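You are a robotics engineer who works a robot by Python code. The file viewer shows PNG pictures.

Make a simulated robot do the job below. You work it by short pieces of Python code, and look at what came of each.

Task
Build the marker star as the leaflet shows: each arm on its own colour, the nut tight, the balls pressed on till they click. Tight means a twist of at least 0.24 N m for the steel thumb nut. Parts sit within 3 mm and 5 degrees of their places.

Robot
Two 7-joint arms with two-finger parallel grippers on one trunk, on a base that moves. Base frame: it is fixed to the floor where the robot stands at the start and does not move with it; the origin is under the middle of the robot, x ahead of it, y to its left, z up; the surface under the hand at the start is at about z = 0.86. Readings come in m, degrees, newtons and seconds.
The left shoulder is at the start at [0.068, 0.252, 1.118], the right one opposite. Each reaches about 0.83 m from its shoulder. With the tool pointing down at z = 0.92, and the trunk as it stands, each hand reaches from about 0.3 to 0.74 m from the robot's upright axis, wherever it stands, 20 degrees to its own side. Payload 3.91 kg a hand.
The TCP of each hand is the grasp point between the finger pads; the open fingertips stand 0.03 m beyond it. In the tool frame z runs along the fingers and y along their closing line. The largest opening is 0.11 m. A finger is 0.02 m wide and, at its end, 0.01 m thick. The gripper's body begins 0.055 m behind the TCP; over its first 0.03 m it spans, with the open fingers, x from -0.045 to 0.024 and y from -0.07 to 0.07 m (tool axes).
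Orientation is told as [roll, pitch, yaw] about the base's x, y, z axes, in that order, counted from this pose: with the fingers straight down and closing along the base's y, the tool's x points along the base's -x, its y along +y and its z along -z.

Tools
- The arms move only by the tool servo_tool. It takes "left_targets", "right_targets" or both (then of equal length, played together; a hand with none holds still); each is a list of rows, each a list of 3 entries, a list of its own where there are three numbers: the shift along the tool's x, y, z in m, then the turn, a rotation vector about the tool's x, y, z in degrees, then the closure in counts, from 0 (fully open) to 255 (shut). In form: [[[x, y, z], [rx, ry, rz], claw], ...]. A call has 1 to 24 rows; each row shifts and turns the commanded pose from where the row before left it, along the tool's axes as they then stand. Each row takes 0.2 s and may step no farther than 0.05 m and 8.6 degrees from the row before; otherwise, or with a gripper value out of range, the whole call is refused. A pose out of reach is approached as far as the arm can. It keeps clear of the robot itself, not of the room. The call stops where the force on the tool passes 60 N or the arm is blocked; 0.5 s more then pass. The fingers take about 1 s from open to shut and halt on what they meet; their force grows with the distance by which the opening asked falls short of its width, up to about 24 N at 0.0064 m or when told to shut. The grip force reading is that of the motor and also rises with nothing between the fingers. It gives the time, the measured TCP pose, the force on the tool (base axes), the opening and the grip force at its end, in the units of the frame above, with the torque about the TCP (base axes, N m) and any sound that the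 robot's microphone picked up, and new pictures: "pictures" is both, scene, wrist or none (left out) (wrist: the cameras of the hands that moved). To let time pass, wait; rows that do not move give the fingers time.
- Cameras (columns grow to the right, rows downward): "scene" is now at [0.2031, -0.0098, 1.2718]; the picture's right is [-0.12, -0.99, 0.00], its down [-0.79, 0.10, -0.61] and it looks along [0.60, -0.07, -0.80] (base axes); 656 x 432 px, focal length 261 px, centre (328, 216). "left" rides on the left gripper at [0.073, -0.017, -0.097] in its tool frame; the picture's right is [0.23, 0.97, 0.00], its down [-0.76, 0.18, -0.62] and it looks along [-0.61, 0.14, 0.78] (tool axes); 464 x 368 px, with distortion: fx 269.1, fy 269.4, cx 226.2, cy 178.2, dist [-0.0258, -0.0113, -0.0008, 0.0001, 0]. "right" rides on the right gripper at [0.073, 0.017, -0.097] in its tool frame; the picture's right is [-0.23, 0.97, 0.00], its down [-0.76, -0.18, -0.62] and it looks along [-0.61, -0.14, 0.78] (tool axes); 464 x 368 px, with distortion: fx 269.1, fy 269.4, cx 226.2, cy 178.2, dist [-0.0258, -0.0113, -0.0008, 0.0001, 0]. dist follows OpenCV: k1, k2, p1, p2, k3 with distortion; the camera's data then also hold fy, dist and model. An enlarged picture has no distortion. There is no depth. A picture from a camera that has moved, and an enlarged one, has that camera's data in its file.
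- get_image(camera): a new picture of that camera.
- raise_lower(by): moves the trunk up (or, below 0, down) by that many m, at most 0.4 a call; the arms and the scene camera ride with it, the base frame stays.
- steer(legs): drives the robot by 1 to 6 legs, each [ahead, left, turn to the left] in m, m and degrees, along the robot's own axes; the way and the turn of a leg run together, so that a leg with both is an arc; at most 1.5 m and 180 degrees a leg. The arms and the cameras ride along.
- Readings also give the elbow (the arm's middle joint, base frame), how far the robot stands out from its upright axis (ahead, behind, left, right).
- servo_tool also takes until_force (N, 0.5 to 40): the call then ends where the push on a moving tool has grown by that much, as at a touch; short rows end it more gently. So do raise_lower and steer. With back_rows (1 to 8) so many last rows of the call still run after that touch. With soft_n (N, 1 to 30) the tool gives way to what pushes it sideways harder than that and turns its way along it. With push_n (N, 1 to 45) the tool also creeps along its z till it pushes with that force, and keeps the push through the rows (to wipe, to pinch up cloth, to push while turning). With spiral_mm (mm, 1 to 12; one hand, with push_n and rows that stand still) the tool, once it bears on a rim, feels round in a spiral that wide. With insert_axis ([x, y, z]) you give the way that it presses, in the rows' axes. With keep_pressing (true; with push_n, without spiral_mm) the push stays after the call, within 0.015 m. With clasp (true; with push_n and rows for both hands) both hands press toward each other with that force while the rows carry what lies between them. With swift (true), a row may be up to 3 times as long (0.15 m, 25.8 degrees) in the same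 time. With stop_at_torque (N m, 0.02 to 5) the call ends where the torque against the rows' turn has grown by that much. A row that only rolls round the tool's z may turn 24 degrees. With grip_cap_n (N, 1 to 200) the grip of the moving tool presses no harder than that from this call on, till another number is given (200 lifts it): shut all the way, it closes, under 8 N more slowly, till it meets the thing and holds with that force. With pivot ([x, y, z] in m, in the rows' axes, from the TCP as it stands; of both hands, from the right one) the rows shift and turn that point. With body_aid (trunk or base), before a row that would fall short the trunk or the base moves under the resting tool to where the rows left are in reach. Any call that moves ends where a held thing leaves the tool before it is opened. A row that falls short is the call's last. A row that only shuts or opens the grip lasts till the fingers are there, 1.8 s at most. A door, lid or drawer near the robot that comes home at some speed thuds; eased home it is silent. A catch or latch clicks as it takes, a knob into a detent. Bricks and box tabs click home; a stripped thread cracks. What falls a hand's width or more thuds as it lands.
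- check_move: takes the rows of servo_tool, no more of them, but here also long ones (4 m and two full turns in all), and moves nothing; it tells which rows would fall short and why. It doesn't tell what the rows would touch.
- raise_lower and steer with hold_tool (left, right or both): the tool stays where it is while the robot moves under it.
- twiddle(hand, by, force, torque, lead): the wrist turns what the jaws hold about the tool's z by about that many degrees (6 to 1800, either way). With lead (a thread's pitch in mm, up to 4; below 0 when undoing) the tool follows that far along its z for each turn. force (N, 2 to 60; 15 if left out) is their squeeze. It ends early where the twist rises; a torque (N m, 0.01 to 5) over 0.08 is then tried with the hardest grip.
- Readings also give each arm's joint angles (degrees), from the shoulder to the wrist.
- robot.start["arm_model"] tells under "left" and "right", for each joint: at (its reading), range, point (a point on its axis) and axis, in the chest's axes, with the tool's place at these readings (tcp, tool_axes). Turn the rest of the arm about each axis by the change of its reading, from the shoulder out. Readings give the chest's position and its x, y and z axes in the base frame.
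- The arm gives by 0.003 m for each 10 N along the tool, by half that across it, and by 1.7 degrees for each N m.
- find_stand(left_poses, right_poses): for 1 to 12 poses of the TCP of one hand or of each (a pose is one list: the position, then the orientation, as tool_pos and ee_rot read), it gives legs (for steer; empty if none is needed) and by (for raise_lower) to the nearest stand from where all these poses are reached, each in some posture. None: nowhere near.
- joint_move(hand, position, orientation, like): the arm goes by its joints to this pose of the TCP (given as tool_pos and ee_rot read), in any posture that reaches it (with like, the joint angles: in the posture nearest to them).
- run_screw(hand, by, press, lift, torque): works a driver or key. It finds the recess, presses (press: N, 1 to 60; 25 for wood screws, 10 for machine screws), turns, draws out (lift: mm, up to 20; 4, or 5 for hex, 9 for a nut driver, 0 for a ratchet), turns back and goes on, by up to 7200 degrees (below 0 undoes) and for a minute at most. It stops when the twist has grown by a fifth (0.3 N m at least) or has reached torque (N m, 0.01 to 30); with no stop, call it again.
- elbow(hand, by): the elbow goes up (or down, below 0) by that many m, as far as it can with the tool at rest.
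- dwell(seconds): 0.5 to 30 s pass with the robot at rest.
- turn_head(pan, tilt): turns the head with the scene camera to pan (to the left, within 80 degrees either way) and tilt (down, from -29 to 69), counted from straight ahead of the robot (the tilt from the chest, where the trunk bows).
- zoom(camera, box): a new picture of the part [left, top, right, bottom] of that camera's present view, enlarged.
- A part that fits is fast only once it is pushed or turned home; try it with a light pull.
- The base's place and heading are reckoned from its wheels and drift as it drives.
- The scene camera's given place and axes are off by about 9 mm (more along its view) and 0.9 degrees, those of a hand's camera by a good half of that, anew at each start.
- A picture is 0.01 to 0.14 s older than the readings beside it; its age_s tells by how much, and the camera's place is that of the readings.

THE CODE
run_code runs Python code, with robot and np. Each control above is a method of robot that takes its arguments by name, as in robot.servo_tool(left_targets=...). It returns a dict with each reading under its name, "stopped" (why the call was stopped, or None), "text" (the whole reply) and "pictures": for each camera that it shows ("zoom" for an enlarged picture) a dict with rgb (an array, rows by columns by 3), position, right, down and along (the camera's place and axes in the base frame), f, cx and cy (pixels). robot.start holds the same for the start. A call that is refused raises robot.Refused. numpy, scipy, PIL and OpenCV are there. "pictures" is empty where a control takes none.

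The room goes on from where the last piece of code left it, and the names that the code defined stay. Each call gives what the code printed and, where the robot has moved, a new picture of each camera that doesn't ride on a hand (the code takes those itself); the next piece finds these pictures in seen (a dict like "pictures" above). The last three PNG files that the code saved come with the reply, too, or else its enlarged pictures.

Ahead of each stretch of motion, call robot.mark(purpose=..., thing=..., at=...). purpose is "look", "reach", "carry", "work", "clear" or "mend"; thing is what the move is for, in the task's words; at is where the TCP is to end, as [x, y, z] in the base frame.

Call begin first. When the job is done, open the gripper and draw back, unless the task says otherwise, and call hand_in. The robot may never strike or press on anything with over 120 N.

Request:
begin()

```text
The code runs in /workdir/runs/start0.
time: 0.0
left_tool_pos: [0.3455, 0.1191, 1.0999]
left_ee_rot: [0.0, -0.1, 0.0]
left_force: [-1.1, -0.7, -0.7]
left_wrist_torque: [-0.01, 0.0, -0.04]
left_grip_width: 0.1097
left_gripper_force: 0.1
left_joint angles: [130.9, 33.2, -69.0, 124.1, 115.2, -106.3, 96.5]
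left_elbow: [0.353, 0.4104, 1.1926]
right_tool_pos: [0.3847, -0.195, 1.1904]
right_ee_rot: [0.1, 0.0, -0.1]
right_force: [-0.4, -0.5, -0.4]
right_wrist_torque: [-0.02, 0.03, -0.03]
right_grip_width: 0.1098
right_gripper_force: 0.0
right_joint angles: [142.7, 42.3, -70.6, 110.0, -58.1, 115.2, -101.8]
right_elbow: [0.3046, -0.4562, 1.2343]
trunk travel left (down, up): [-0.382, 0.132]
robot x, y, heading: [0.0023, -0.0004, -0.1]
stands out: [0.431, 0.297, 0.482, 0.527]
chest position: [0.0497, -0.0005, 1.1283]
chest axes: [[0.8797, 0.0, -0.4756], [0.0, 1.0, 0.0], [0.4756, 0.0, 0.8797]]
head pan, tilt: [-6.9, 52.7]
at 0 s; pictures: scene
```

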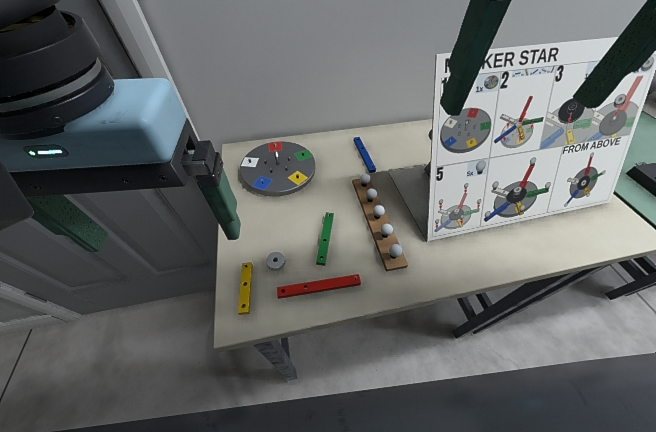

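```python
from PIL import Image
def sv(p,name): Image.fromarray(p['rgb']).save(name)
r=robot.zoom(camera='scene',box=[425,30,656,245]); p=r['pictures']['zoom']; print(p['rgb'].shape,{k:v for k,v in p.items() if k!='rgb'}); sv(p,'a.png')
r=robot.zoom(camera='scene',box=[215,120,435,330]); sv(r['pictures']['zoom'],'b.png')
print(robot.start.keys()); print(robot.start['arm_model'])
```

```text
(432, 656, 3) {'position': array([ 0.2031, -0.0098,  1.2718]), 'right': array([-0.1194, -0.9928,  0.    ]), 'down': array([-0.7894,  0.095 , -0.6065]), 'along': array([ 0.6021, -0.0724, -0.7951]), 'f': 524.4, 'cx': -3.1, 'cy': 373.7, 'age_s': 0.023}
dict_keys(['stopped', 'text', 'time', 'left_tool_pos', 'left_ee_rot', 'left_force', 'left_wrist_torque', 'left_grip_width', 'left_gripper_force', 'left_joint angles', 'left_elbow', 'right_tool_pos', 'right_ee_rot', 'right_force', 'right_wrist_torque', 'right_grip_width', 'right_gripper_force', 'right_joint angles', 'right_elbow', 'trunk travel left (down, up)', 'robot x, y, heading', 'stands out', 'chest position', 'chest axes', 'head pan, tilt', 'pictures', 'arm_model'])
{'left': {'at': [130.94, 33.19, -68.98, 124.11, 115.23, -106.26, 96.54], 'range': [[-66.0, 170.0], [-23.0, 147.0], [-147.0, 147.0], [2.0, 144.0], [-164.0, 164.0], [-115.0, 115.0], [-172.0, 172.0]], 'point': [[0.02, 0.182, 0.0], [0.02, 0.252, 0.0], [0.0831, 0.3067, 0.0547], [0.2349, 0.4108, 0.2007], [0.2306, 0.3175, 0.2435], [0.1826, 0.1182, 0.2841], [0.2088, 0.1182, 0.2357]], 'axis': [[0.0, -1.0, 0.0], [-0.6553, 0.0, 0.7554], [-0.6321, -0.5475, -0.5483], [0.76, -0.3002, -0.5764], [0.2295, 0.9538, -0.1941], [-0.874, 0.1142, -0.4724], [-0.4755, -0.0002, 0.8797]], 'slides': [False, False, False, False, False, False, False], 'tcp': [0.273, 0.1183, 0.1169], 'tool_axes': [[-0.8797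, 0.0003, -0.4755], [0.0002, 1.0, 0.0003], [0.4755, 0.0002, -0.8797]]}, 'right': {'at': [142.69, 42.29, -70.65, 109.99, -58.09, 115.16, -101.82], 'range': [[-66.0, 170.0], [-23.0, 147.0], [-147.0, 147.0], [2.0, 144.0], [-164.0, 164.0], [-115.0, 115.0], [-172.0, 172.0]], 'point': [[0.02, -0.182, 0.0], [0.02, -0.252, 0.0], [0.0648, -0.3192, 0.0587], [0.1729, -0.455, 0.217], [0.1829, -0.3798, 0.2862], [0.1747, -0.1947, 0.3828], [0.2009, -0.1947, 0.3344]], 'axis': [[0.0, -1.0, 0.0], [0.7953, 0.0, -0.6062], [0.4484, -0.6729, 0.5883], [-0.8856, -0.2451, 0.3946], [-0.0392, 0.8859, 0.4622], [-0.861, 0.2048, -0.4655], [0.4756, 0.0001, -0.8796]], 'slides': [False, False, False, False, False, False, False], 'tcp': [0.2651, -0.1947, 0.2157], 'tool_axes': [[-0.8796, 0.0, -0.4756], [0.0, 1.0, 0.0001], [0.4756, 0.0001, -0.8796]]}}
at 0 s; pictures: a.png, b.png
```

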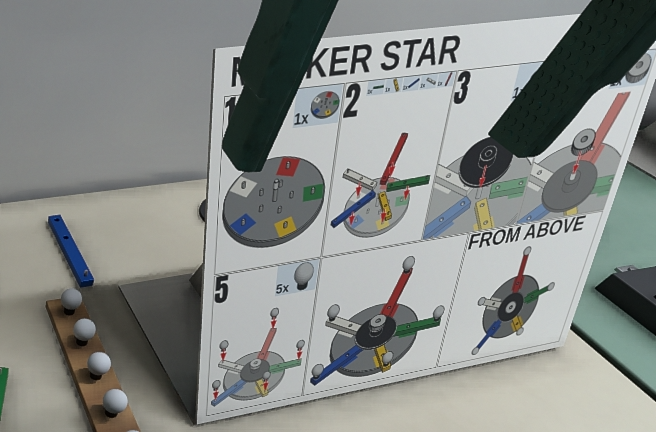

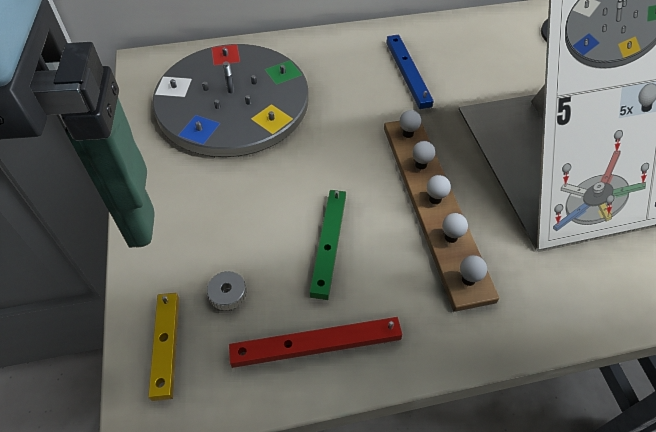

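```python
r=robot.get_image(camera='left'); sv(r['pictures']['left'],'a.png'); L0=r['pictures']['left']
r=robot.get_image(camera='right'); sv(r['pictures']['right'],'b.png'); R0=r['pictures']['right']
r=robot.zoom(camera='scene',box=[435,60,560,160]); sv(r['pictures']['zoom'],'c.png')
print({k:v for k,v in L0.items() if k!='rgb'})
```

```text
{'position': array([0.2747, 0.1004, 1.1991]), 'right': array([-2.270e-01,  9.739e-01, -1.000e-04]), 'down': array([0.7617, 0.1776, 0.6231]), 'along': array([ 0.6069,  0.1414, -0.7822]), 'f': 269.1, 'cx': 226.2, 'cy': 178.2, 'fy': 269.4, 'dist': array([-0.0258, -0.0113, -0.0008,  0.0001,  0.    ]), 'model': 'radial', 'age_s': 0.054}
at 0 s; pictures: a.png, b.png, c.png
```

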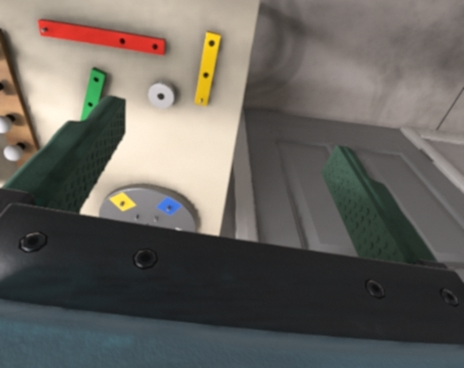

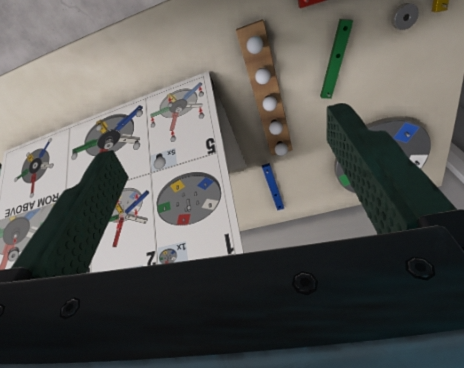

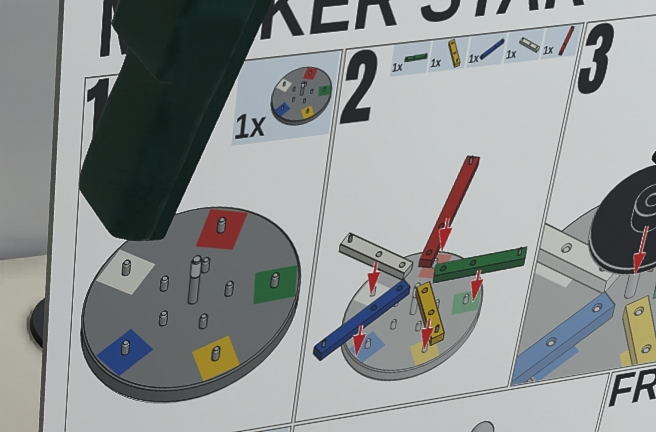

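```python
def zm(box,name,cam='scene'):
    r=robot.zoom(camera=cam,box=box); p=r['pictures']['zoom']; sv(p,name); return p
zm([390,110,470,200],'a.png'); zm([535,50,656,160],'b.png'); zm([425,140,635,245],'c.png')
```

```text
at 0 s; pictures: a.png, b.png, c.png
```

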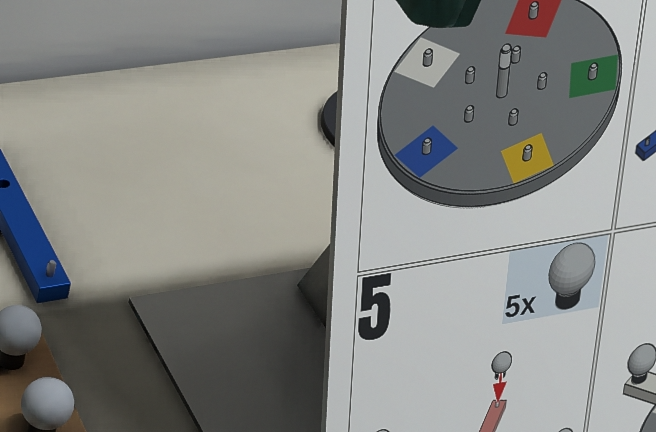

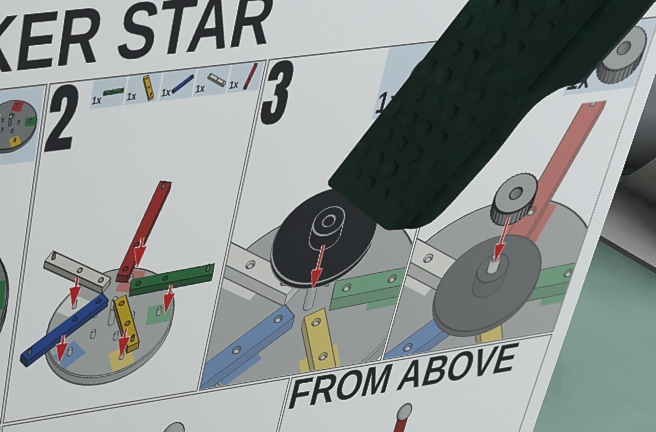

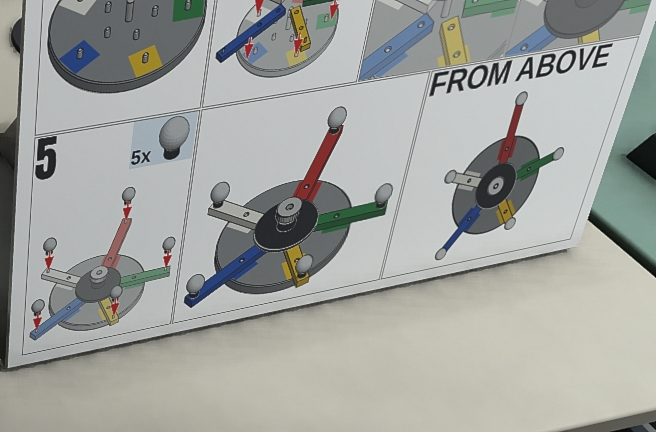

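```python
import cv2
from scipy.spatial.transform import Rotation as Rot
def ray(p,u,v):
    if 'dist' in p and p['dist'] is not None:
        K=np.array([[p['f'],0,p['cx']],[0,p['fy'],p['cy']],[0,0,1]])
        x,y=cv2.undistortPoints(np.array([[[u,v]]],float),K,np.array(p['dist']))[0,0]
    else:
        x=(u-p['cx'])/p['f']; y=(v-p['cy'])/p.get('fy',p['f'])
    d=np.array(p['along'])+x*np.array(p['right'])+y*np.array(p['down'])
    return np.array(p['position']),d/np.linalg.norm(d)
def hit(p,u,v,z):
    o,d=ray(p,u,v); return o+d*(z-o[2])/d[2]
def proj(p,X):
    d=np.array(X)-p['position']; z=d@p['along']; x=d@p['right']/z; y=d@p['down']/z
    if 'dist' in p:
        k1,k2,p1,p2,k3=p['dist']; r2=x*x+y*y; s=1+k1*r2+k2*r2*r2
        x,y=x*s+2*p1*x*y+p2*(r2+2*x*x), y*s+p1*(r2+2*y*y)+2*p2*x*y
    return np.array([p['cx']+p['f']*x,p['cy']+p.get('fy',p['f'])*y])
def tri(obs):
    A=np.zeros((3,3)); b=np.zeros(3); rs=[]
    for p,u,v in obs:
        o,d=ray(p,u,v); M=np.eye(3)-np.outer(d,d); A+=M; b+=M@o; rs.append((o,M))
    X=np.linalg.solve(A,b); return X,[round(np.linalg.norm(M@(X-o)),4) for o,M in rs]
np.set_printoptions(precision=4,suppress=True)
S0=robot.start['pictures']['scene']
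for n,(u,v) in dict(base=(277,167),nut=(275,260),red1=(278,292),red2=(360,280),y1=(245,313),y2=(247,263),g1=(321,264),g2=(329,213),b1=(357,138),b2=(372,171),rack1=(360,180),rack2=(397,268),leafL=(427,241),leafR=(610,205),foot=(389,170),cap=(430,134),tabFL=(214,348),tabBL=(222,144),tabBR=(433,119),tabFR=(656,250)).items():
    print(n,hit(S0,u,v,0.86))
print(tri([(S0,275,260),(L0,161,96),(R0,406,17)]))
Z1=zm([232,135,322,200],'a.png'); Z2=zm([230,245,370,320],'b.png'); Z3=zm([300,130,420,280],'c.png')
```

```text
base [0.6708 0.0529 0.86  ]
nut [0.4295 0.0568 0.86  ]
red1 [0.3705 0.0518 0.86  ]
red2 [ 0.375  -0.0843  0.86  ]
y1 [0.343  0.1026 0.86  ]
y2 [0.4294 0.1053 0.86  ]
g1 [ 0.4121 -0.0227  0.86  ]
g2 [ 0.5222 -0.0502  0.86  ]
b1 [ 0.7564 -0.1514  0.86  ]
b2 [ 0.6313 -0.1626  0.86  ]
rack1 [ 0.6062 -0.1297  0.86  ]
rack2 [ 0.3889 -0.1518  0.86  ]
leafL [ 0.4354 -0.2221  0.86  ]
leafR [ 0.4741 -0.6247  0.86  ]
foot [ 0.6299 -0.202   0.86  ]
cap [ 0.7504 -0.3437  0.86  ]
tabFL [0.2984 0.1432 0.86  ]
tabBL [0.7727 0.19   0.86  ]
tabBR [ 0.8157 -0.3764  0.86  ]
tabFR [ 0.3676 -0.6259  0.86  ]
(array([0.4193, 0.0513, 0.8735]), [np.float64(0.0039), np.float64(0.0015), np.float64(0.0025)])
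at 0 s; pictures: a.png, b.png, c.png
```

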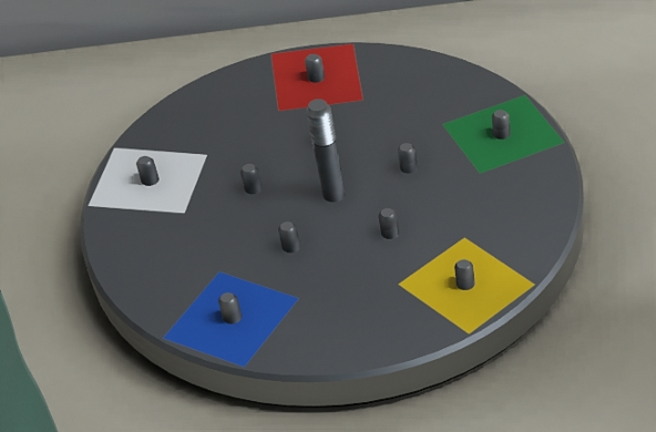

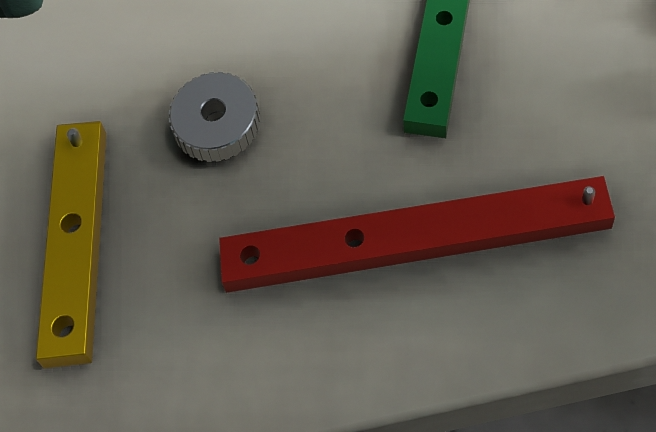

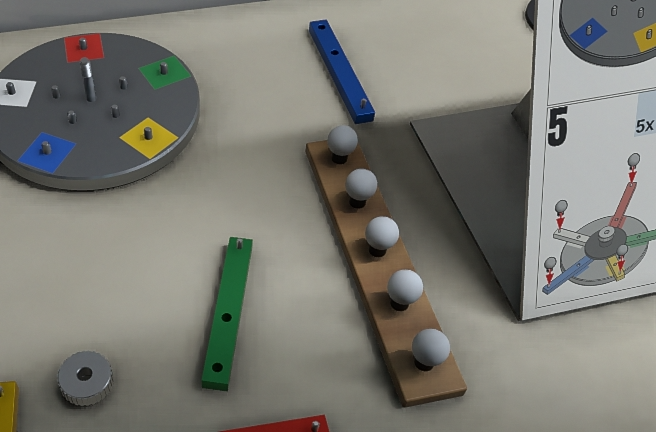

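```python
ZR=zm([0,60,260,280],'a.png','right'); ZS=zm([425,40,600,245],'b.png'); ZL=zm([20,0,260,240],'c.png','left')
print(ZR['rgb'].shape,ZL['rgb'].shape)
```

```text
(374, 464, 3) (374, 464, 3)
at 0 s; pictures: a.png, b.png, c.png
```

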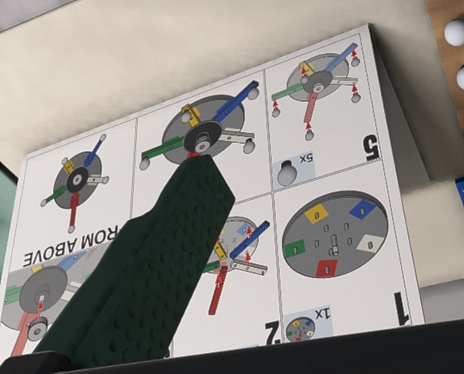

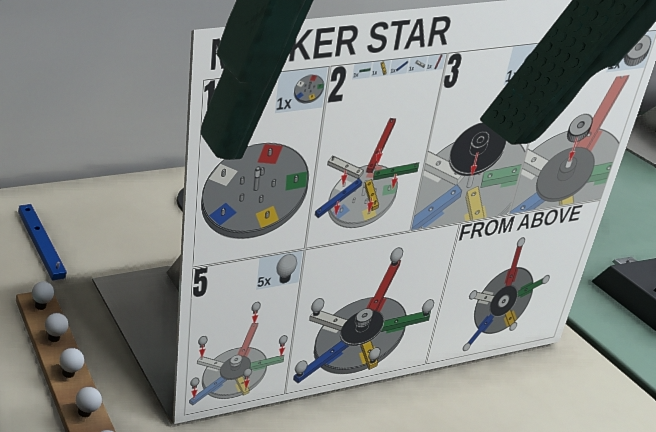

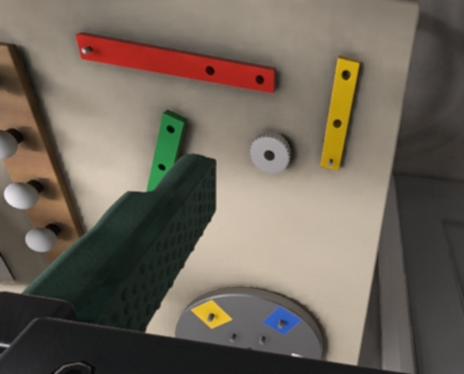

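```python
pts=[]
for a,b in [((174,423),(369,24)),((555,342),(24,156)),((309,89),(300,329)),((286,266),(287,175)),((504,301),(77,180)),((269,153),(326,269))]:
    X,e=tri([(ZS,*a),(ZR,*b)]); print(X,e); pts.append(X)
pts=np.array(pts); c=pts.mean(0); n=np.linalg.svd(pts-c)[2][2]; print(n)
def hitpl(p,u,v,c,n):
    o,d=ray(p,u,v); return o+d*((c-o)@n)/(d@n)
print(hitpl(ZS,192,29,c,n), hitpl(S0,622,37,c,n))
for a,b in [((250,254),(260,79)),((354,237),(210,70)),((62,326),(346,75)),((70,222),(337,123)),((213,109),(269,155))]:
    print(tri([(Z2,*a),(ZL,*b)]))
for a,b in [((465,285),(213,316)),((231,317),(282,322))]:
    print(tri([(Z1,*a),(ZL,*b)]))
```

```text
[ 0.4403 -0.2318  0.8463] [np.float64(0.0038), np.float64(0.0038)]
[ 0.5061 -0.6963  0.8177] [np.float64(0.0065), np.float64(0.0065)]
[ 0.6032 -0.3286  1.0638] [np.float64(0.0001), np.float64(0.0001)]
[ 0.5272 -0.3317  0.9465] [np.float64(0.0028), np.float64(0.0028)]
[ 0.5252 -0.6016  0.8728] [np.float64(0.0048), np.float64(0.0048)]
[ 0.5763 -0.3007  1.0269] [np.float64(0.001), np.float64(0.001)]
[ 0.8205  0.1487 -0.552 ]
[ 0.6147 -0.2234  1.1069] [ 0.6741 -0.596   1.0948]
(array([0.36  , 0.0404, 0.8855]), [np.float64(0.0014), np.float64(0.0014)])
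(array([0.3616, 0.0062, 0.8864]), [np.float64(0.0012), np.float64(0.0012)])
(array([0.3434, 0.0995, 0.8859]), [np.float64(0.0015), np.float64(0.0015)])
(array([0.3777, 0.0993, 0.8861]), [np.float64(0.0016), np.float64(0.0016)])
(array([0.4131, 0.0517, 0.8886]), [np.float64(0.0011), np.float64(0.0011)])
(array([0.6075, 0.0064, 0.8825]), [np.float64(0.001), np.float64(0.001)])
(array([0.6011, 0.0798, 0.8822]), [np.float64(0.0002), np.float64(0.0002)])
at 0 s; pictures: none, as the robot has not moved
```

```python
print(hit(S0,0,310,0),hit(S0,214,268,0),hit(S0,100,295,0))
Zy=zm([215,255,295,322],'a.png'); Zr=zm([270,260,370,310],'b.png'); Zg=zm([290,205,365,272],'c.png')
print(Zy['f'],Zr['f'],Zg['f'])
```

```text
[0.7902 1.5079 0.    ] [0.8932 0.5181 0.    ] [0.8106 1.0605 0.    ]
1682.7 1712.0 1682.7
at 0 s; pictures: a.png, b.png, c.png
```

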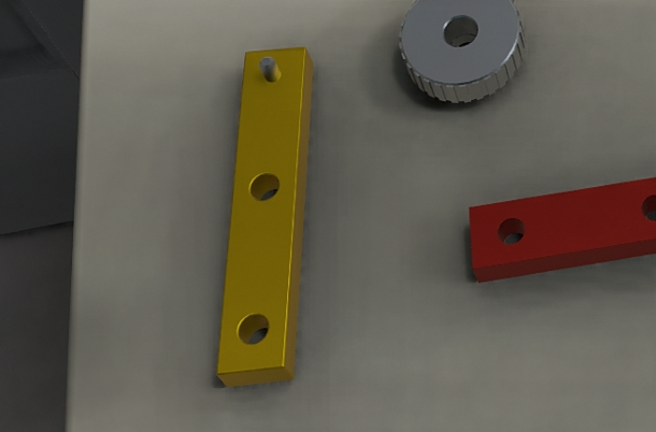

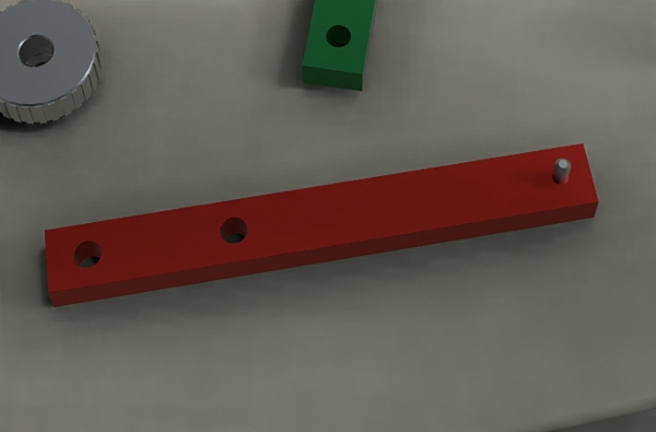

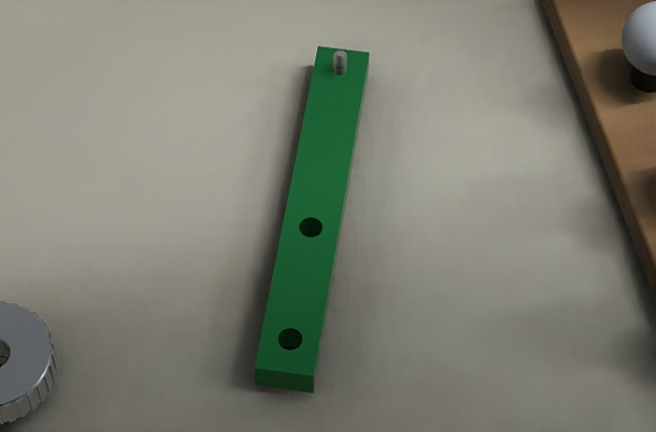

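```python
Zb=zm([335,130,400,195],'a.png'); Zk=zm([345,200,420,275],'b.png'); Zu=zm([200,250,656,432],'c.png')
```

```text
at 0 s; pictures: a.png, b.png, c.png
```

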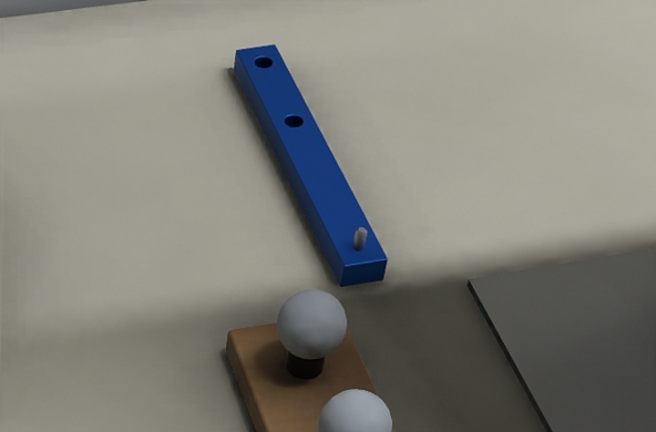

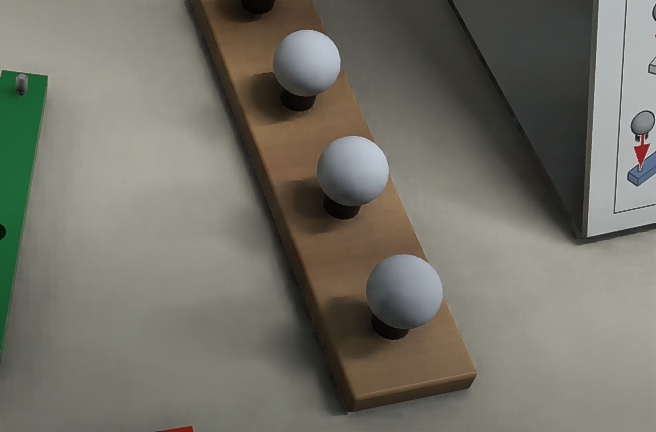

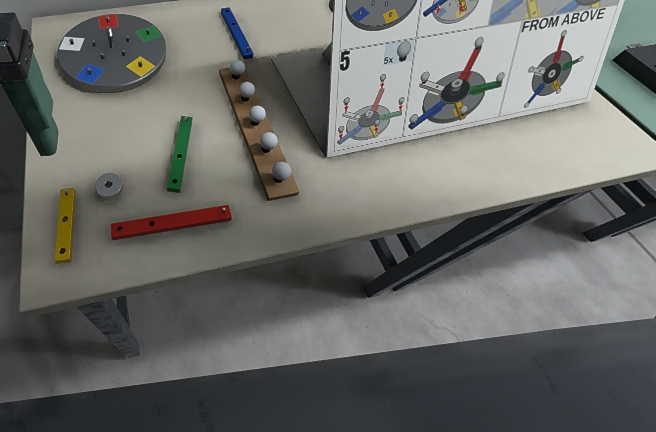

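```python
src = r'''
import numpy as np, cv2, pickle
from PIL import Image
from scipy.spatial.transform import Rotation as Rot
from scipy.optimize import least_squares, minimize
from scipy import ndimage as ndi
R0T=np.diag([-1.,1,-1])
CAL={c:np.zeros(6) for c in ('scene','left','right')}
INTR={'scene':dict(f=261.,cx=328.,cy=216.,w=656,h=432),'left':dict(f=269.1,fy=269.4,cx=226.2,cy=178.2,w=464,h=368,dist=[-0.0258,-0.0113,-0.0008,0.0001,0])}
INTR['right']=INTR['left']
def rpy2R(rpy): return Rot.from_euler('xyz',rpy,degrees=True).as_matrix()@R0T
def R2rpy(R): return Rot.from_matrix(R@R0T).as_euler('xyz',degrees=True)
def nomRT(p):
    M=np.array([p['right'],p['down'],p['along']],float).T
    U,_,V=np.linalg.svd(M); return U@V,np.array(p['position'],float)
def corr(R,t,c): return R@Rot.from_rotvec(c[3:]).as_matrix(), t+R@c[:3]
def camRT(p):
    R,t=nomRT(p); return corr(R,t,CAL[p['cam']])
def P(p,X):
    R,t=camRT(p); d=(np.atleast_2d(X)-t)@R; x=d[:,0]/d[:,2]; y=d[:,1]/d[:,2]
    if 'dist' in p:
        k1,k2,p1,p2,k3=p['dist']; r2=x*x+y*y; s=1+k1*r2+k2*r2*r2
        x,y=x*s+2*p1*x*y+p2*(r2+2*x*x), y*s+p1*(r2+2*y*y)+2*p2*x*y
    return np.stack([p['cx']+p['f']*x,p['cy']+p.get('fy',p['f'])*y],1)
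def norm_xy(p,u,v):
    if 'dist' in p:
        K=np.array([[p['f'],0,p['cx']],[0,p['fy'],p['cy']],[0,0,1]])
        return cv2.undistortPoints(np.array([[[u,v]]],float),K,np.array(p['dist'],float))[0,0]
    return np.array([(u-p['cx'])/p['f'],(v-p['cy'])/p.get('fy',p['f'])])
def H(p,u,v,z):
    R,t=camRT(p); d=R@np.r_[norm_xy(p,u,v),1]; return t+d*(z-t[2])/d[2]
def samp(img,uv):
    return np.stack([ndi.map_coordinates(img[...,k],[uv[...,1],uv[...,0]],order=1,mode='nearest') for k in range(img.shape[2])],-1)
def fimg(p,s=0.8):
    k='_f%g'%s
    if k not in p: p[k]=cv2.GaussianBlur(p['rgb'].astype(np.float32),(0,0),s)
    return p[k]
def fit_circle(p,X0,r0,search=0.004,rtol=0.0005,e1=(1,0,0),e2=(0,1,0),cap=12,arc=None,step=0.0002):
    """circle in the plane through X0; returns centre, radius, rms, inlier share, edge points"""
    X0=np.array(X0,float); e1=np.array(e1,float); e2=np.array(e2,float); im=fimg(p)
    a=np.linspace(0,2*np.pi,72,endpoint=False) if arc is None else np.radians(np.linspace(arc[0],arc[1],72))
    U=np.stack([np.cos(a),np.sin(a)],1)
    R,t=camRT(p); px=np.linalg.norm(X0-t)/p['f']; h=max(px*1.0,0.00015)
    def val(q):
        sh=q.shape[:-1]; q=q.reshape(-1,2); return samp(im,P(p,X0+q[:,:1]*e1+q[:,1:]*e2)).reshape(*sh,3)
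    g=np.arange(-search,search+1e-9,step); C=np.stack(np.meshgrid(g,g),-1).reshape(-1,2)
    best=(-1,)
    for r in np.arange(r0-rtol,r0+rtol+1e-9,0.00025):
        d=np.linalg.norm(val(C[:,None]+U[::2]*(r+h))-val(C[:,None]+U[::2]*(r-h)),axis=-1)
        s=np.sqrt(np.minimum(d,cap*3)).mean(1); i=s.argmax()
        if s[i]>best[0]: best=(s[i],C[i],r)
    c,r=best[1].copy(),best[2]
    for w in (max(0.0005,2*px),max(0.0003,1.5*px)):
        rr=np.linspace(-w,w,41)
        q=c+U[:,None]*(r+rr)[None,:,None]
        d=np.linalg.norm(val(q+U[:,None]*h*.7)-val(q-U[:,None]*h*.7),axis=-1); d=ndi.gaussian_filter1d(d,2,axis=1)
        k=d.argmax(1); ok=(k>0)&(k<40)&(d.max(1)>3); E=q[np.arange(len(a)),k][ok]
        if len(E)<8: return X0,r0,1,0,np.array([X0])
        s=least_squares(lambda x:(np.linalg.norm(E-x[:2],axis=1)-x[2])/px,np.r_[c,r],loss='cauchy',f_scale=0.4,x_scale=1e-3); c,r=s.x[:2],s.x[2]
    inl=np.abs(s.fun)<0.8
    return X0+c[0]*e1+c[1]*e2,r,np.sqrt(np.mean(s.fun[inl]**2))*px,inl.sum()/len(a),X0+E[inl,:1]*e1+E[inl,1:]*e2
def fit_sphere(p,X0,r0,search=0.005,rtol=0.001):
    R,t=camRT(p); X=np.array(X0,float)
    for k in range(2):
        d=X-t; d/=np.linalg.norm(d); e1=np.cross(d,[0,1,0.1]); e1/=np.linalg.norm(e1); e2=np.cross(d,e1)
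        o=fit_circle(p,X,r0,search if k==0 else 0.0006,rtol if k==0 else 0,e1,e2,step=0.0003); X=o[0]; r0=o[1]
    return o
def fit_line(p,A,B,w=0.0008,n=30,trim=0.12):
    A=np.array(A,float);B=np.array(B,float); im=fimg(p); R,t=camRT(p); px=np.linalg.norm(A-t)/p['f']; h=max(px*.7,0.0001)
    u=(B-A)/np.linalg.norm(B-A); nn=np.array([-u[1],u[0],0]); s=np.linspace(trim,1-trim,n); rr=np.linspace(-w,w,61)
    Q=A+(B-A)*s[:,None,None]+nn*rr[None,:,None]
    v=lambda Q: samp(im,P(p,Q.reshape(-1,3))).reshape(n,61,3)
    d=ndi.gaussian_filter1d(np.linalg.norm(v(Q+nn*h)-v(Q-nn*h),axis=-1),1.5,axis=1); k=d.argmax(1); o=rr[k]
    f=least_squares(lambda x:(x[0]+x[1]*(s-.5)-o)/px,[np.median(o),0],loss='cauchy',f_scale=0.4,x_scale=1e-3)
    return A+nn*(f.x[0]-f.x[1]/2),B+nn*(f.x[0]+f.x[1]/2),np.mean(np.abs(f.fun)<0.8)
def fit_quad(p,Q,w=0.0008):
    Q=np.array(Q,float)
    for ww in (w,w/2):
        L=[fit_line(p,Q[i],Q[(i+1)%4],ww) for i in range(4)]; N=[]
        for i in range(4):
            a,b,_=L[i-1]; c,d,_=L[i]; s=np.linalg.solve(np.array([(b-a)[:2],(c-d)[:2]]).T,(c-a)[:2]); N.append(a+(b-a)*s[0])
        Q=np.array(N)
    return Q,[round(l[2],2) for l in L]
def draw(p,pts,name=None,sc=1,col=(255,0,255),gam=1.0):
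    im=cv2.resize(p['rgb'],None,fx=sc,fy=sc,interpolation=cv2.INTER_CUBIC).copy()
    if gam!=1: im=(255*(im/255.)**gam).astype(np.uint8)
    for X in pts:
        for u,v in P(p,X):
            if abs(u)<1e4 and abs(v)<1e4: cv2.circle(im,(int(round(((u+.5)*sc-.5)*16)),int(round(((v+.5)*sc-.5)*16))),12,col,-1,cv2.LINE_AA,4)
    if name: Image.fromarray(im).save(name)
    return im
def tile(ims,name,cols=3):
    h=max(i.shape[0] for i in ims); w=max(i.shape[1] for i in ims); cols=min(cols,len(ims)); rows=-(-len(ims)//cols)
    T=np.zeros((rows*h,cols*w,3),np.uint8)
    for k,i in enumerate(ims): T[k//cols*h:k//cols*h+i.shape[0],k%cols*w:k%cols*w+i.shape[1]]=i
    Image.fromarray(T).save(name)
def ring(X,r,n=24):
    a=np.linspace(0,2*np.pi,n,endpoint=False); return np.array(X)+np.stack([np.cos(a)*r,np.sin(a)*r,0*a],1)
def img(cam):
    p=robot.get_image(camera=cam)['pictures'][cam]; p['cam']=cam; return p
def zoomb(cam,box):
    p=robot.zoom(camera=cam,box=[float(b) for b in box])['pictures']['zoom']; p['cam']=cam; return p
def grab(full,X,half,maxz=6):
    cam=full['cam']; u,v=P(full,X)[0]; R,t=camRT(full); z=((np.array(X)-t)@R)[2]; W,Hh=INTR[cam]['w'],INTR[cam]['h']
    hh=max(half/z*full['f'],Hh/2/maxz); hh=min(hh,Hh/2); hw=hh*W/Hh
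    u=np.clip(u,hw,W-hw); v=np.clip(v,hh,Hh-hh)
    return zoomb(cam,[round(u-hw),round(v-hh),round(u+hw),round(v+hh)])
'''
open('lib.py','w').write(src); exec(src)
S=img('scene'); Lf=img('left'); Rf=img('right')
for p in (Zy,Zr,Zg,Zb,Zk,Z1,Z2,Z3): p['cam']='scene'
ZL['cam']='left'
zt=0.875
init={'yi':H(Zy,253,329,zt),'yo':H(Zy,264,187,zt),'ri':H(Zr,87,254,zt),'ro':H(Zr,233,230,zt),'gi':H(Zg,290,339,zt),'go':H(Zg,310,227,zt),'bi':H(Zb,263,62,zt),'bo':H(Zb,293,121,zt),'nut':H(Zy,460,31,zt+.004)}
ims=[];OBS=[]
def addobs(view,p,name,X,w=1.0):
    global OBS
    u,v=P(p,X)[0]; R,t=nomRT(p)
    OBS=[o for o in OBS if not(o['view']==view and o['name']==name)]
    OBS.append(dict(view=view,cam=p['cam'],name=name,xy=norm_xy(p,u,v),R=R,t=t,w=w))
for n,X in init.items():
    p=grab(S,X,0.01); o=fit_circle(p,X,0.0034 if n!='nut' else 0.004,0.001); print(n,o[0],np.round(o[1:4],5)); addobs('S0',p,n,o[0])
    u,v=P(p,o[0])[0].astype(int); ims.append(draw(p,[o[4][::3],o[0]],sc=3)[(v-35)*3:(v+35)*3,(u-35)*3:(u+35)*3])
tile(ims,'a.png',5)
pl=zoomb('left',[90,170,210,240]); sv(pl,'b.png'); pr=zoomb('right',[225,0,464,215]); sv(pr,'c.png')
```

```text
yi [0.3488 0.1017 0.875 ] [0.0035 0.0001 1.    ]
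yo [0.3841 0.1017 0.875 ] [0.0035 0.0001 1.    ]
ri [0.3655 0.0413 0.875 ] [0.0032 0.     1.    ]
ro [0.3673 0.0062 0.875 ] [0.0032 0.     1.    ]
gi [ 0.4165 -0.0243  0.875 ] [0.0032 0.     1.    ]
go [ 0.4504 -0.0336  0.875 ] [0.0032 0.0001 1.    ]
bi [ 0.7307 -0.1471  0.875 ] [0.0032 0.0001 1.    ]
bo [ 0.6957 -0.1514  0.875 ] [0.0032 0.0001 1.    ]
nut [0.4193 0.0529 0.879 ] [0.0044 0.0001 0.8472]
at 0 s; pictures: a.png, b.png, c.png
```

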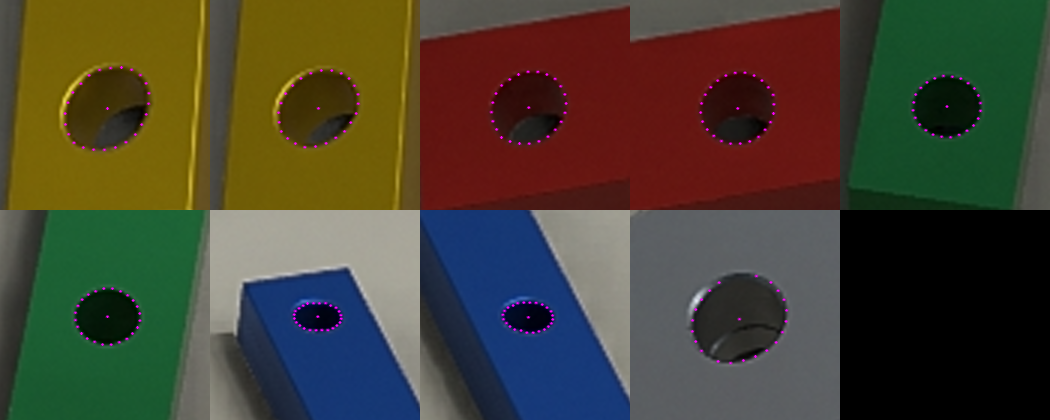

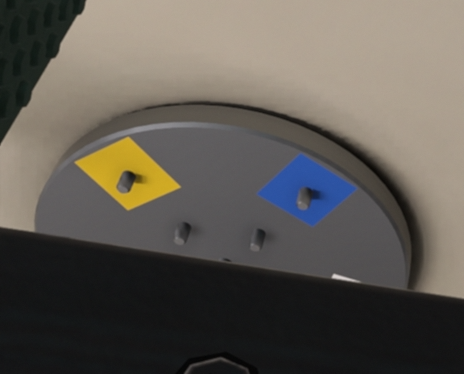

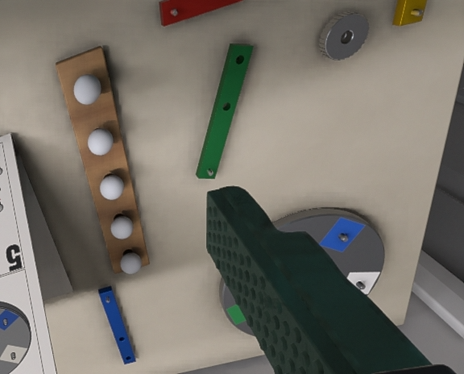

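```python
pl['cam']='left'; pr['cam']='right'
zb=0.88
pq={'red':[(277,109),(272,53),(354,45),(362,100)],'green':[(481,171),(443,126),(524,97),(566,140)],'yellow':[(400,285),(465,239),(535,285),(469,333)],'blue':[(221,272),(297,298),(249,365),(165,336)],'white':[(207,155),(185,212),(89,206),(116,149)]}
C0=H(Z1,332,196,zb); print(C0)
def order(Q,C):
    m=Q.mean(0); u=(m-C)[:2]; u/=np.linalg.norm(u); n=np.array([-u[1],u[0]]); d=(Q-m)[:,:2]
    key=[(-1,-1),(1,-1),(1,1),(-1,1)]
    return np.array([Q[np.argmax(d@(u*a+n*b))] for a,b in key])
PT={}
ims=[]
pb=grab(S,C0,0.06)
allq=[]
for n,q in pq.items():
    Q=order(np.array([H(Z1,*uv,zb) for uv in q]),C0); p=grab(S,Q.mean(0),0.02); Q,s=fit_quad(p,Q,0.0015); allq.append(Q)
    m=Q.mean(0); print(n,m,s,np.linalg.norm(m-C0),np.degrees(np.arctan2(*(m-C0)[1::-1])),np.linalg.norm(Q-np.roll(Q,1,0),axis=1))
    for i in range(4): addobs('S0',p,f'{n}{i}',Q[i]); PT[f'{n}{i}']=Q[i]
draw(pb,allq,'a.png')
for n,X in init.items(): PT[n]=X
ims=[]
for i,uv in enumerate([(431,347),(405,287),(382,233),(361,185),(342,140)]):
    X=H(Z3,*uv,0.895); p=grab(S,X,0.02); o=fit_sphere(p,X,0.01,0.002); print(i,o[0],np.round(o[1:4],5)); addobs('S0',p,f'ball{i}',o[0]); PT[f'ball{i}']=o[0]
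for i,uv in enumerate([(87,90),(100,142),(111,187),(121,227),(130,263)]):
    X=H(pr,*uv,0.895); p=grab(Rf,X,0.02); o=fit_sphere(p,X,0.01,0.002); print('R',i,o[0],np.round(o[1:4],5)); addobs('R0',p,f'ball{i}',o[0])
for i,uv in [(1,(21,195)),(2,(39,239))]:
    X=H(ZL,*uv,0.895); print('Lball',X)
for n,uv,r0 in [('gi',(239,60),.0032),('go',(227,107),.0032),('bo',(122,339),.0032),('bi',(129,358),.0032),('nut',(347,37),.0044)]:
    X=H(pr,*uv,PT[n][2]); p=grab(Rf,X,0.01); o=fit_circle(p,X,r0,0.002); print('R',n,o[0],np.round(o[1:4],5)); addobs('R0',p,n,o[0])
for n,uv,r0 in [('gi',(170,129),.0032),('go',(162,167),.0032),('ro',(210,70),.0032),('ri',(260,79),.0032),('yi',(346,75),.0034),('yo',(337,123),.0034),('nut',(269,155),.0044)]:
    X=H(ZL,*uv,PT[n][2]); p=grab(Lf,X,0.01); o=fit_circle(p,X,r0,0.002); print('L',n,o[0],np.round(o[1:4],5)); addobs('L0',p,n,o[0])
for vw,F,pp,n,q in [('L0',Lf,pl,'yellow',[(75,162),(129,137),(181,187),(128,210)]),('L0',Lf,pl,'blue',[(258,193),(301,154),(357,188),(311,226)]),('R0',Rf,pr,'blue',[(337,218),(364,224),(345,251),(319,244)])]:
    Q=order(np.array([H(pp,*uv,zb) for uv in q]),C0); p=grab(F,Q.mean(0),0.02); Q,s=fit_quad(p,Q,0.002); print(vw,n,Q.mean(0),s)
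    for i in range(4): addobs(vw,p,f'{n}{i}',Q[i])
fl=zoomb('left',[60,75,170,163]); fr=zoomb('left',[300,125,410,213]); gl=zoomb('right',[60,125,170,213]); gr=zoomb('right',[300,75,410,163])
tile([p['rgb'] for p in (fl,fr,gl,gr)],'b.png',2)
FING={'left':[(0.1097,fl,fr)],'right':[(0.1098,gl,gr)]}
```

```text
[0.6561 0.0486 0.88  ]
red [0.7205 0.054  0.88  ] [np.float64(1.0), np.float64(0.9), np.float64(1.0), np.float64(0.8)] 0.06461800600934442 4.869113347474834 [0.0295 0.0328 0.0297 0.0328]
green [ 0.6817 -0.01    0.88  ] [np.float64(1.0), np.float64(1.0), np.float64(0.97), np.float64(1.0)] 0.06391267143962508 -66.46105794271857 [0.0293 0.032  0.0294 0.0319]
yellow [0.6091 0.0061 0.88  ] [np.float64(1.0), np.float64(1.0), np.float64(1.0), np.float64(1.0)] 0.06337201063748991 -137.95178140522182 [0.0294 0.0329 0.0295 0.0327]
blue [0.6029 0.0803 0.88  ] [np.float64(1.0), np.float64(1.0), np.float64(1.0), np.float64(1.0)] 0.061970492048574355 149.20394699857067 [0.0299 0.0325 0.03   0.0326]
white [0.6719 0.1101 0.88  ] [np.float64(1.0), np.float64(1.0), np.float64(1.0), np.float64(1.0)] 0.06356870270836812 75.66402073219915 [0.0295 0.0328 0.0297 0.0329]
0 [ 0.404  -0.1463  0.8949] [0.0106 0.0001 0.9722]
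1 [ 0.4465 -0.1423  0.895 ] [0.0106 0.0001 0.9722]
2 [ 0.4891 -0.1383  0.895 ] [0.0106 0.0001 0.9167]
3 [ 0.5314 -0.1342  0.8953] [0.0106 0.0001 0.9861]
4 [ 0.5745 -0.1303  0.8949] [0.0106 0.0001 0.9722]
R 0 [ 0.4042 -0.1595  0.8949] [0.0109 0.0001 0.9306]
R 1 [ 0.4478 -0.1551  0.895 ] [0.0109 0.0001 0.9167]
R 2 [ 0.4911 -0.1508  0.8952] [0.0109 0.0001 0.9167]
R 3 [ 0.5343 -0.1465  0.8953] [0.0109 0.0001 0.8611]
R 4 [ 0.5776 -0.1422  0.8952] [0.0109 0.0001 0.9167]
Lball [ 0.4898 -0.1437  0.895 ]
Lball [ 0.5334 -0.1407  0.895 ]
R gi [ 0.4151 -0.0335  0.875 ] [0.0033 0.     1.    ]
R go [ 0.4496 -0.043   0.875 ] [0.0033 0.     1.    ]
R bo [ 0.7001 -0.1629  0.875 ] [0.0033 0.0001 1.    ]
R bi [ 0.7352 -0.1583  0.875 ] [0.0033 0.0001 1.    ]
R nut [0.4169 0.046  0.879 ] [0.0045 0.0001 0.9722]
L gi [ 0.4143 -0.0277  0.875 ] [0.0032 0.     1.    ]
L go [ 0.4488 -0.0369  0.875 ] [0.0032 0.     1.    ]
L ro [0.3639 0.0032 0.875 ] [0.0033 0.     1.    ]
L ri [0.3618 0.0389 0.875 ] [0.0033 0.     1.    ]
L yi [0.3443 0.1001 0.875 ] [0.0036 0.0001 1.    ]
L yo [0.38   0.1001 0.875 ] [0.0036 0.0001 0.9583]
L nut [0.4164 0.0509 0.879 ] [0.0046 0.     0.8611]
L0 yellow [0.6092 0.004  0.88  ] [np.float64(1.0), np.float64(1.0), np.float64(1.0), np.float64(1.0)]
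L0 blue [0.6017 0.0791 0.88  ] [np.float64(1.0), np.float64(1.0), np.float64(1.0), np.float64(1.0)]
R0 blue [0.6029 0.0741 0.88  ] [np.float64(1.0), np.float64(1.0), np.float64(1.0), np.float64(0.93)]
at 0 s; pictures: a.png, b.png
```

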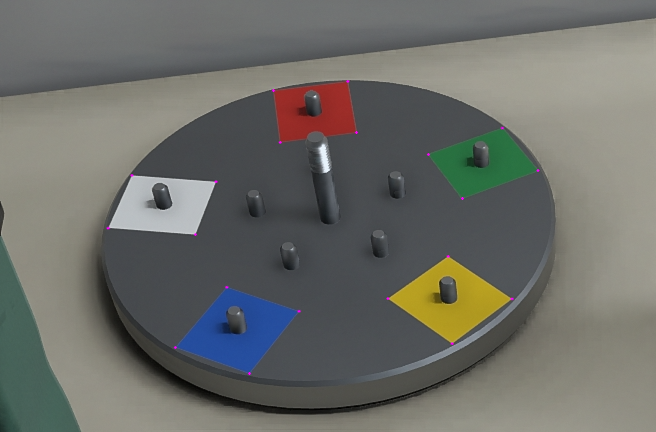

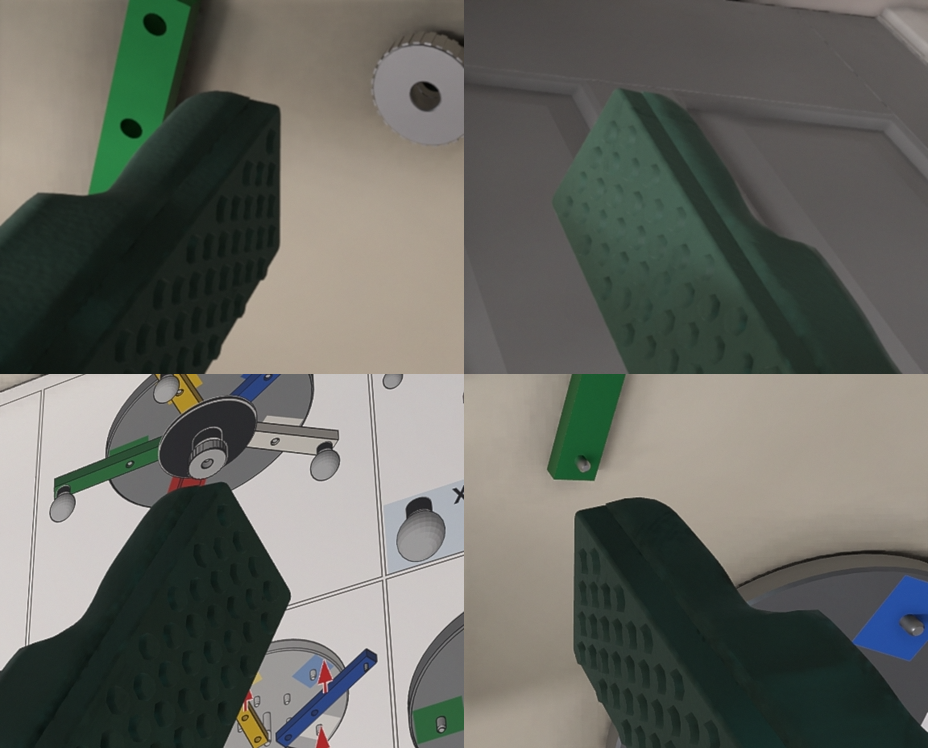

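```python
src2=r'''
def mount(cam):
    F=MOUNT[cam]; return F
COL=['red','white','blue','yellow','green']
def patchpt(b,name):
    k=COL.index(name[:-1]); i=int(name[-1]); th=b[3]+k*2*np.pi/5; u=np.array([np.cos(th),np.sin(th),0]); n=np.array([-u[1],u[0],0])
    a,s=[(4,-1),(5,-1),(5,1),(4,1)][i]; return b[:3]+u*b[a]+n*s*b[6]
def ispatch(n): return n[:-1] in COL and n[-1] in '0123'
VD={}
def BA(verbose=True,sv_t=0.00015,sv_r=0.0006):
    global BASE,FP
    from collections import Counter
    cnt=Counter(o['name'] for o in OBS); names=[n for n in cnt if not ispatch(n) and cnt[n]>1]
    ob=[o for o in OBS if ispatch(o['name']) or o['name'] in names]; views=sorted({o['view'] for o in ob}); cams=['scene','left','right']
    x0=np.r_[np.concatenate([CAL[c] for c in cams]),BASE,FP,np.concatenate([PT[n] for n in names]),np.zeros(6*len(views))]
    nb=27; nv=nb+3*len(names)
    Rn=np.array([o['R'] for o in ob]); tn=np.array([o['t'] for o in ob]); xy=np.array([o['xy'] for o in ob]); w=np.array([o['w'] for o in ob])
    ci=np.array([cams.index(o['cam']) for o in ob]); vi=np.array([views.index(o['view']) for o in ob])
    pn=[c+str(i) for c in COL for i in range(4)]; pi=np.array([(pn+names).index(o['name']) for o in ob])
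    flat=[i for i,n in enumerate(names) if n in('yi','yo','ri','ro','gi','go','bi','bo','wi','wo')]
    def res(x,split=False):
        c=x[:18].reshape(3,6); b=x[18:25]; fp=x[25:27]; X=x[nb:nv].reshape(-1,3); V=x[nv:].reshape(-1,6)
        A=np.vstack([[patchpt(b,n) for n in pn],X])[pi]; cc=c[ci]+V[vi]
        d=np.einsum('nij,ni->nj',Rn,A-tn)-cc[:,:3]; d=Rot.from_rotvec(cc[:,3:]).inv().apply(d)
        r1=((d[:,:2]/d[:,2:]-xy)*w[:,None]/0.0004).ravel()
        r2=[]
        for cam,sx,sy,wd,q in FOBS:
            R,t=corr(*MOUNT[cam],c[cams.index(cam)]); e=(np.array([sx*fp[0],sy*wd/2,fp[1]])-t)@R; r2+=list((e[:2]/e[2]-q)/0.002)
        pri=np.r_[c[0]/[.005,.005,.008,.01,.01,.01],c[1]/[.003,.003,.004,.006,.006,.006],c[2]/[.003,.003,.004,.006,.006,.006],(fp-[.01,.03])/[.001,.0005],(V/([sv_t]*3+[sv_r]*3)).ravel(),(X[flat,2]-X[flat,2].mean())/0.0003]
        if split: return r1,np.array(r2),pri
        return np.r_[np.sign(r1)*np.sqrt(2*4*(np.sqrt(1+r1**2/4)-1)),r2,pri]
    s=least_squares(res,x0,x_scale=1e-3); x=s.x
    sd=np.sqrt(np.diag(np.linalg.inv(s.jac.T@s.jac)))
    for i,c in enumerate(cams): CAL[c]=x[6*i:6*i+6].copy()
    BASE=x[18:25].copy(); FP=x[25:27].copy()
    for i,n in enumerate(names): PT[n]=x[nb+3*i:nb+3*i+3].copy()
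    for n in pn: PT[n]=patchpt(BASE,n)
    for i,v in enumerate(views): VD[v]=x[nv+6*i:nv+6*i+6]
    r1,r2,pri=res(x,True)
    if verbose:
        print('rms',r1.std().round(2),'max',np.abs(r1).max().round(1),'finger',r2.std().round(2),[(o['view'],o['name'],round(e,1)) for o,e in zip(ob,np.abs(r1).reshape(-1,2).max(1)) if e>3.5])
        for i,c in enumerate(cams): print(c,(CAL[c][:3]*1e3).round(1),np.degrees(CAL[c][3:]).round(2),'sd',(sd[6*i:6*i+3]*1e3).round(1))
        print('base',BASE,np.degrees(BASE[3]).round(2),'sd',(sd[18:21]*1e3).round(2),'FP',FP)
'''
open('lib2.py','w').write(src2); exec(src2)
st=robot.start
MOUNT={}
for cam,F in(('left',Lf),('right',Rf)):
    Rt=rpy2R(st[cam+'_ee_rot']); R,t=nomRT(F); MOUNT[cam]=(Rt.T@R,Rt.T@(t-st[cam+'_tool_pos'])); print(MOUNT[cam], st[cam+'_ee_rot'])
FOBS=[]
for cam,p,sx,sy,uv in [('left',fl,1,-1,(280,106)),('left',fl,-1,-1,(280,247)),('left',fr,1,1,(154,88)),('left',fr,-1,1,(89,201)),('right',gl,1,-1,(224,108)),('right',gl,-1,-1,(291,223)),('right',gr,1,1,(111,137)),('right',gr,-1,1,(110,278))]:
    FOBS.append((cam,sx,sy,0.1098,norm_xy(p,*uv)))
BASE=np.array([0.657,0.048,0.88,np.radians(5),0.047,0.079,0.0147]); FP=np.array([.01,.03])
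BA()
for n in PT:
    if not ispatch(n): print(n,PT[n])
```

```text
(array([[ 0.227 , -0.7628, -0.6055],
       [ 0.9739,  0.1776,  0.1414],
       [-0.0003, -0.6218,  0.7832]]), array([ 0.0706, -0.0187, -0.0993])) [0.0, -0.1, 0.0]
(array([[-0.2251, -0.7625, -0.6066],
       [ 0.9743, -0.1754, -0.1412],
       [ 0.0013, -0.6228,  0.7824]]), array([ 0.0708,  0.0169, -0.097 ])) [0.1, 0.0, -0.1]
rms 0.31 max 1.2 finger 0.35 []
scene [ 2.3  0.9 -4.4] [-0.08  0.34 -0.68] sd [0.6 0.8 0.6]
left [-1.3 -2.7  5.6] [-0.06 -0.03 -0.13] sd [0.4 0.4 0.5]
right [ 4.  -6.1  5.3] [-0.49 -0.03 -0.12] sd [0.3 0.5 0.5]
base [0.6623 0.0455 0.8721 0.1012 0.0481 0.0814 0.0151] 5.8 sd [1.72 0.61 1.63] FP [0.0095 0.0297]
yi [0.3471 0.0988 0.8659]
yo [0.3832 0.0989 0.8659]
ri [0.3648 0.037  0.8659]
ro [0.3671 0.001  0.8659]
gi [ 0.4181 -0.0302  0.8659]
go [ 0.453  -0.0396  0.8659]
bi [ 0.7428 -0.1548  0.8659]
bo [ 0.707  -0.1595  0.8659]
nut [0.4197 0.0492 0.8704]
ball0 [ 0.4074 -0.1565  0.8852]
ball1 [ 0.4514 -0.1521  0.8852]
ball2 [ 0.4953 -0.1476  0.8852]
ball3 [ 0.5391 -0.1431  0.8853]
ball4 [ 0.583  -0.1387  0.8853]
at 0 s; pictures: none, as the robot has not moved
```

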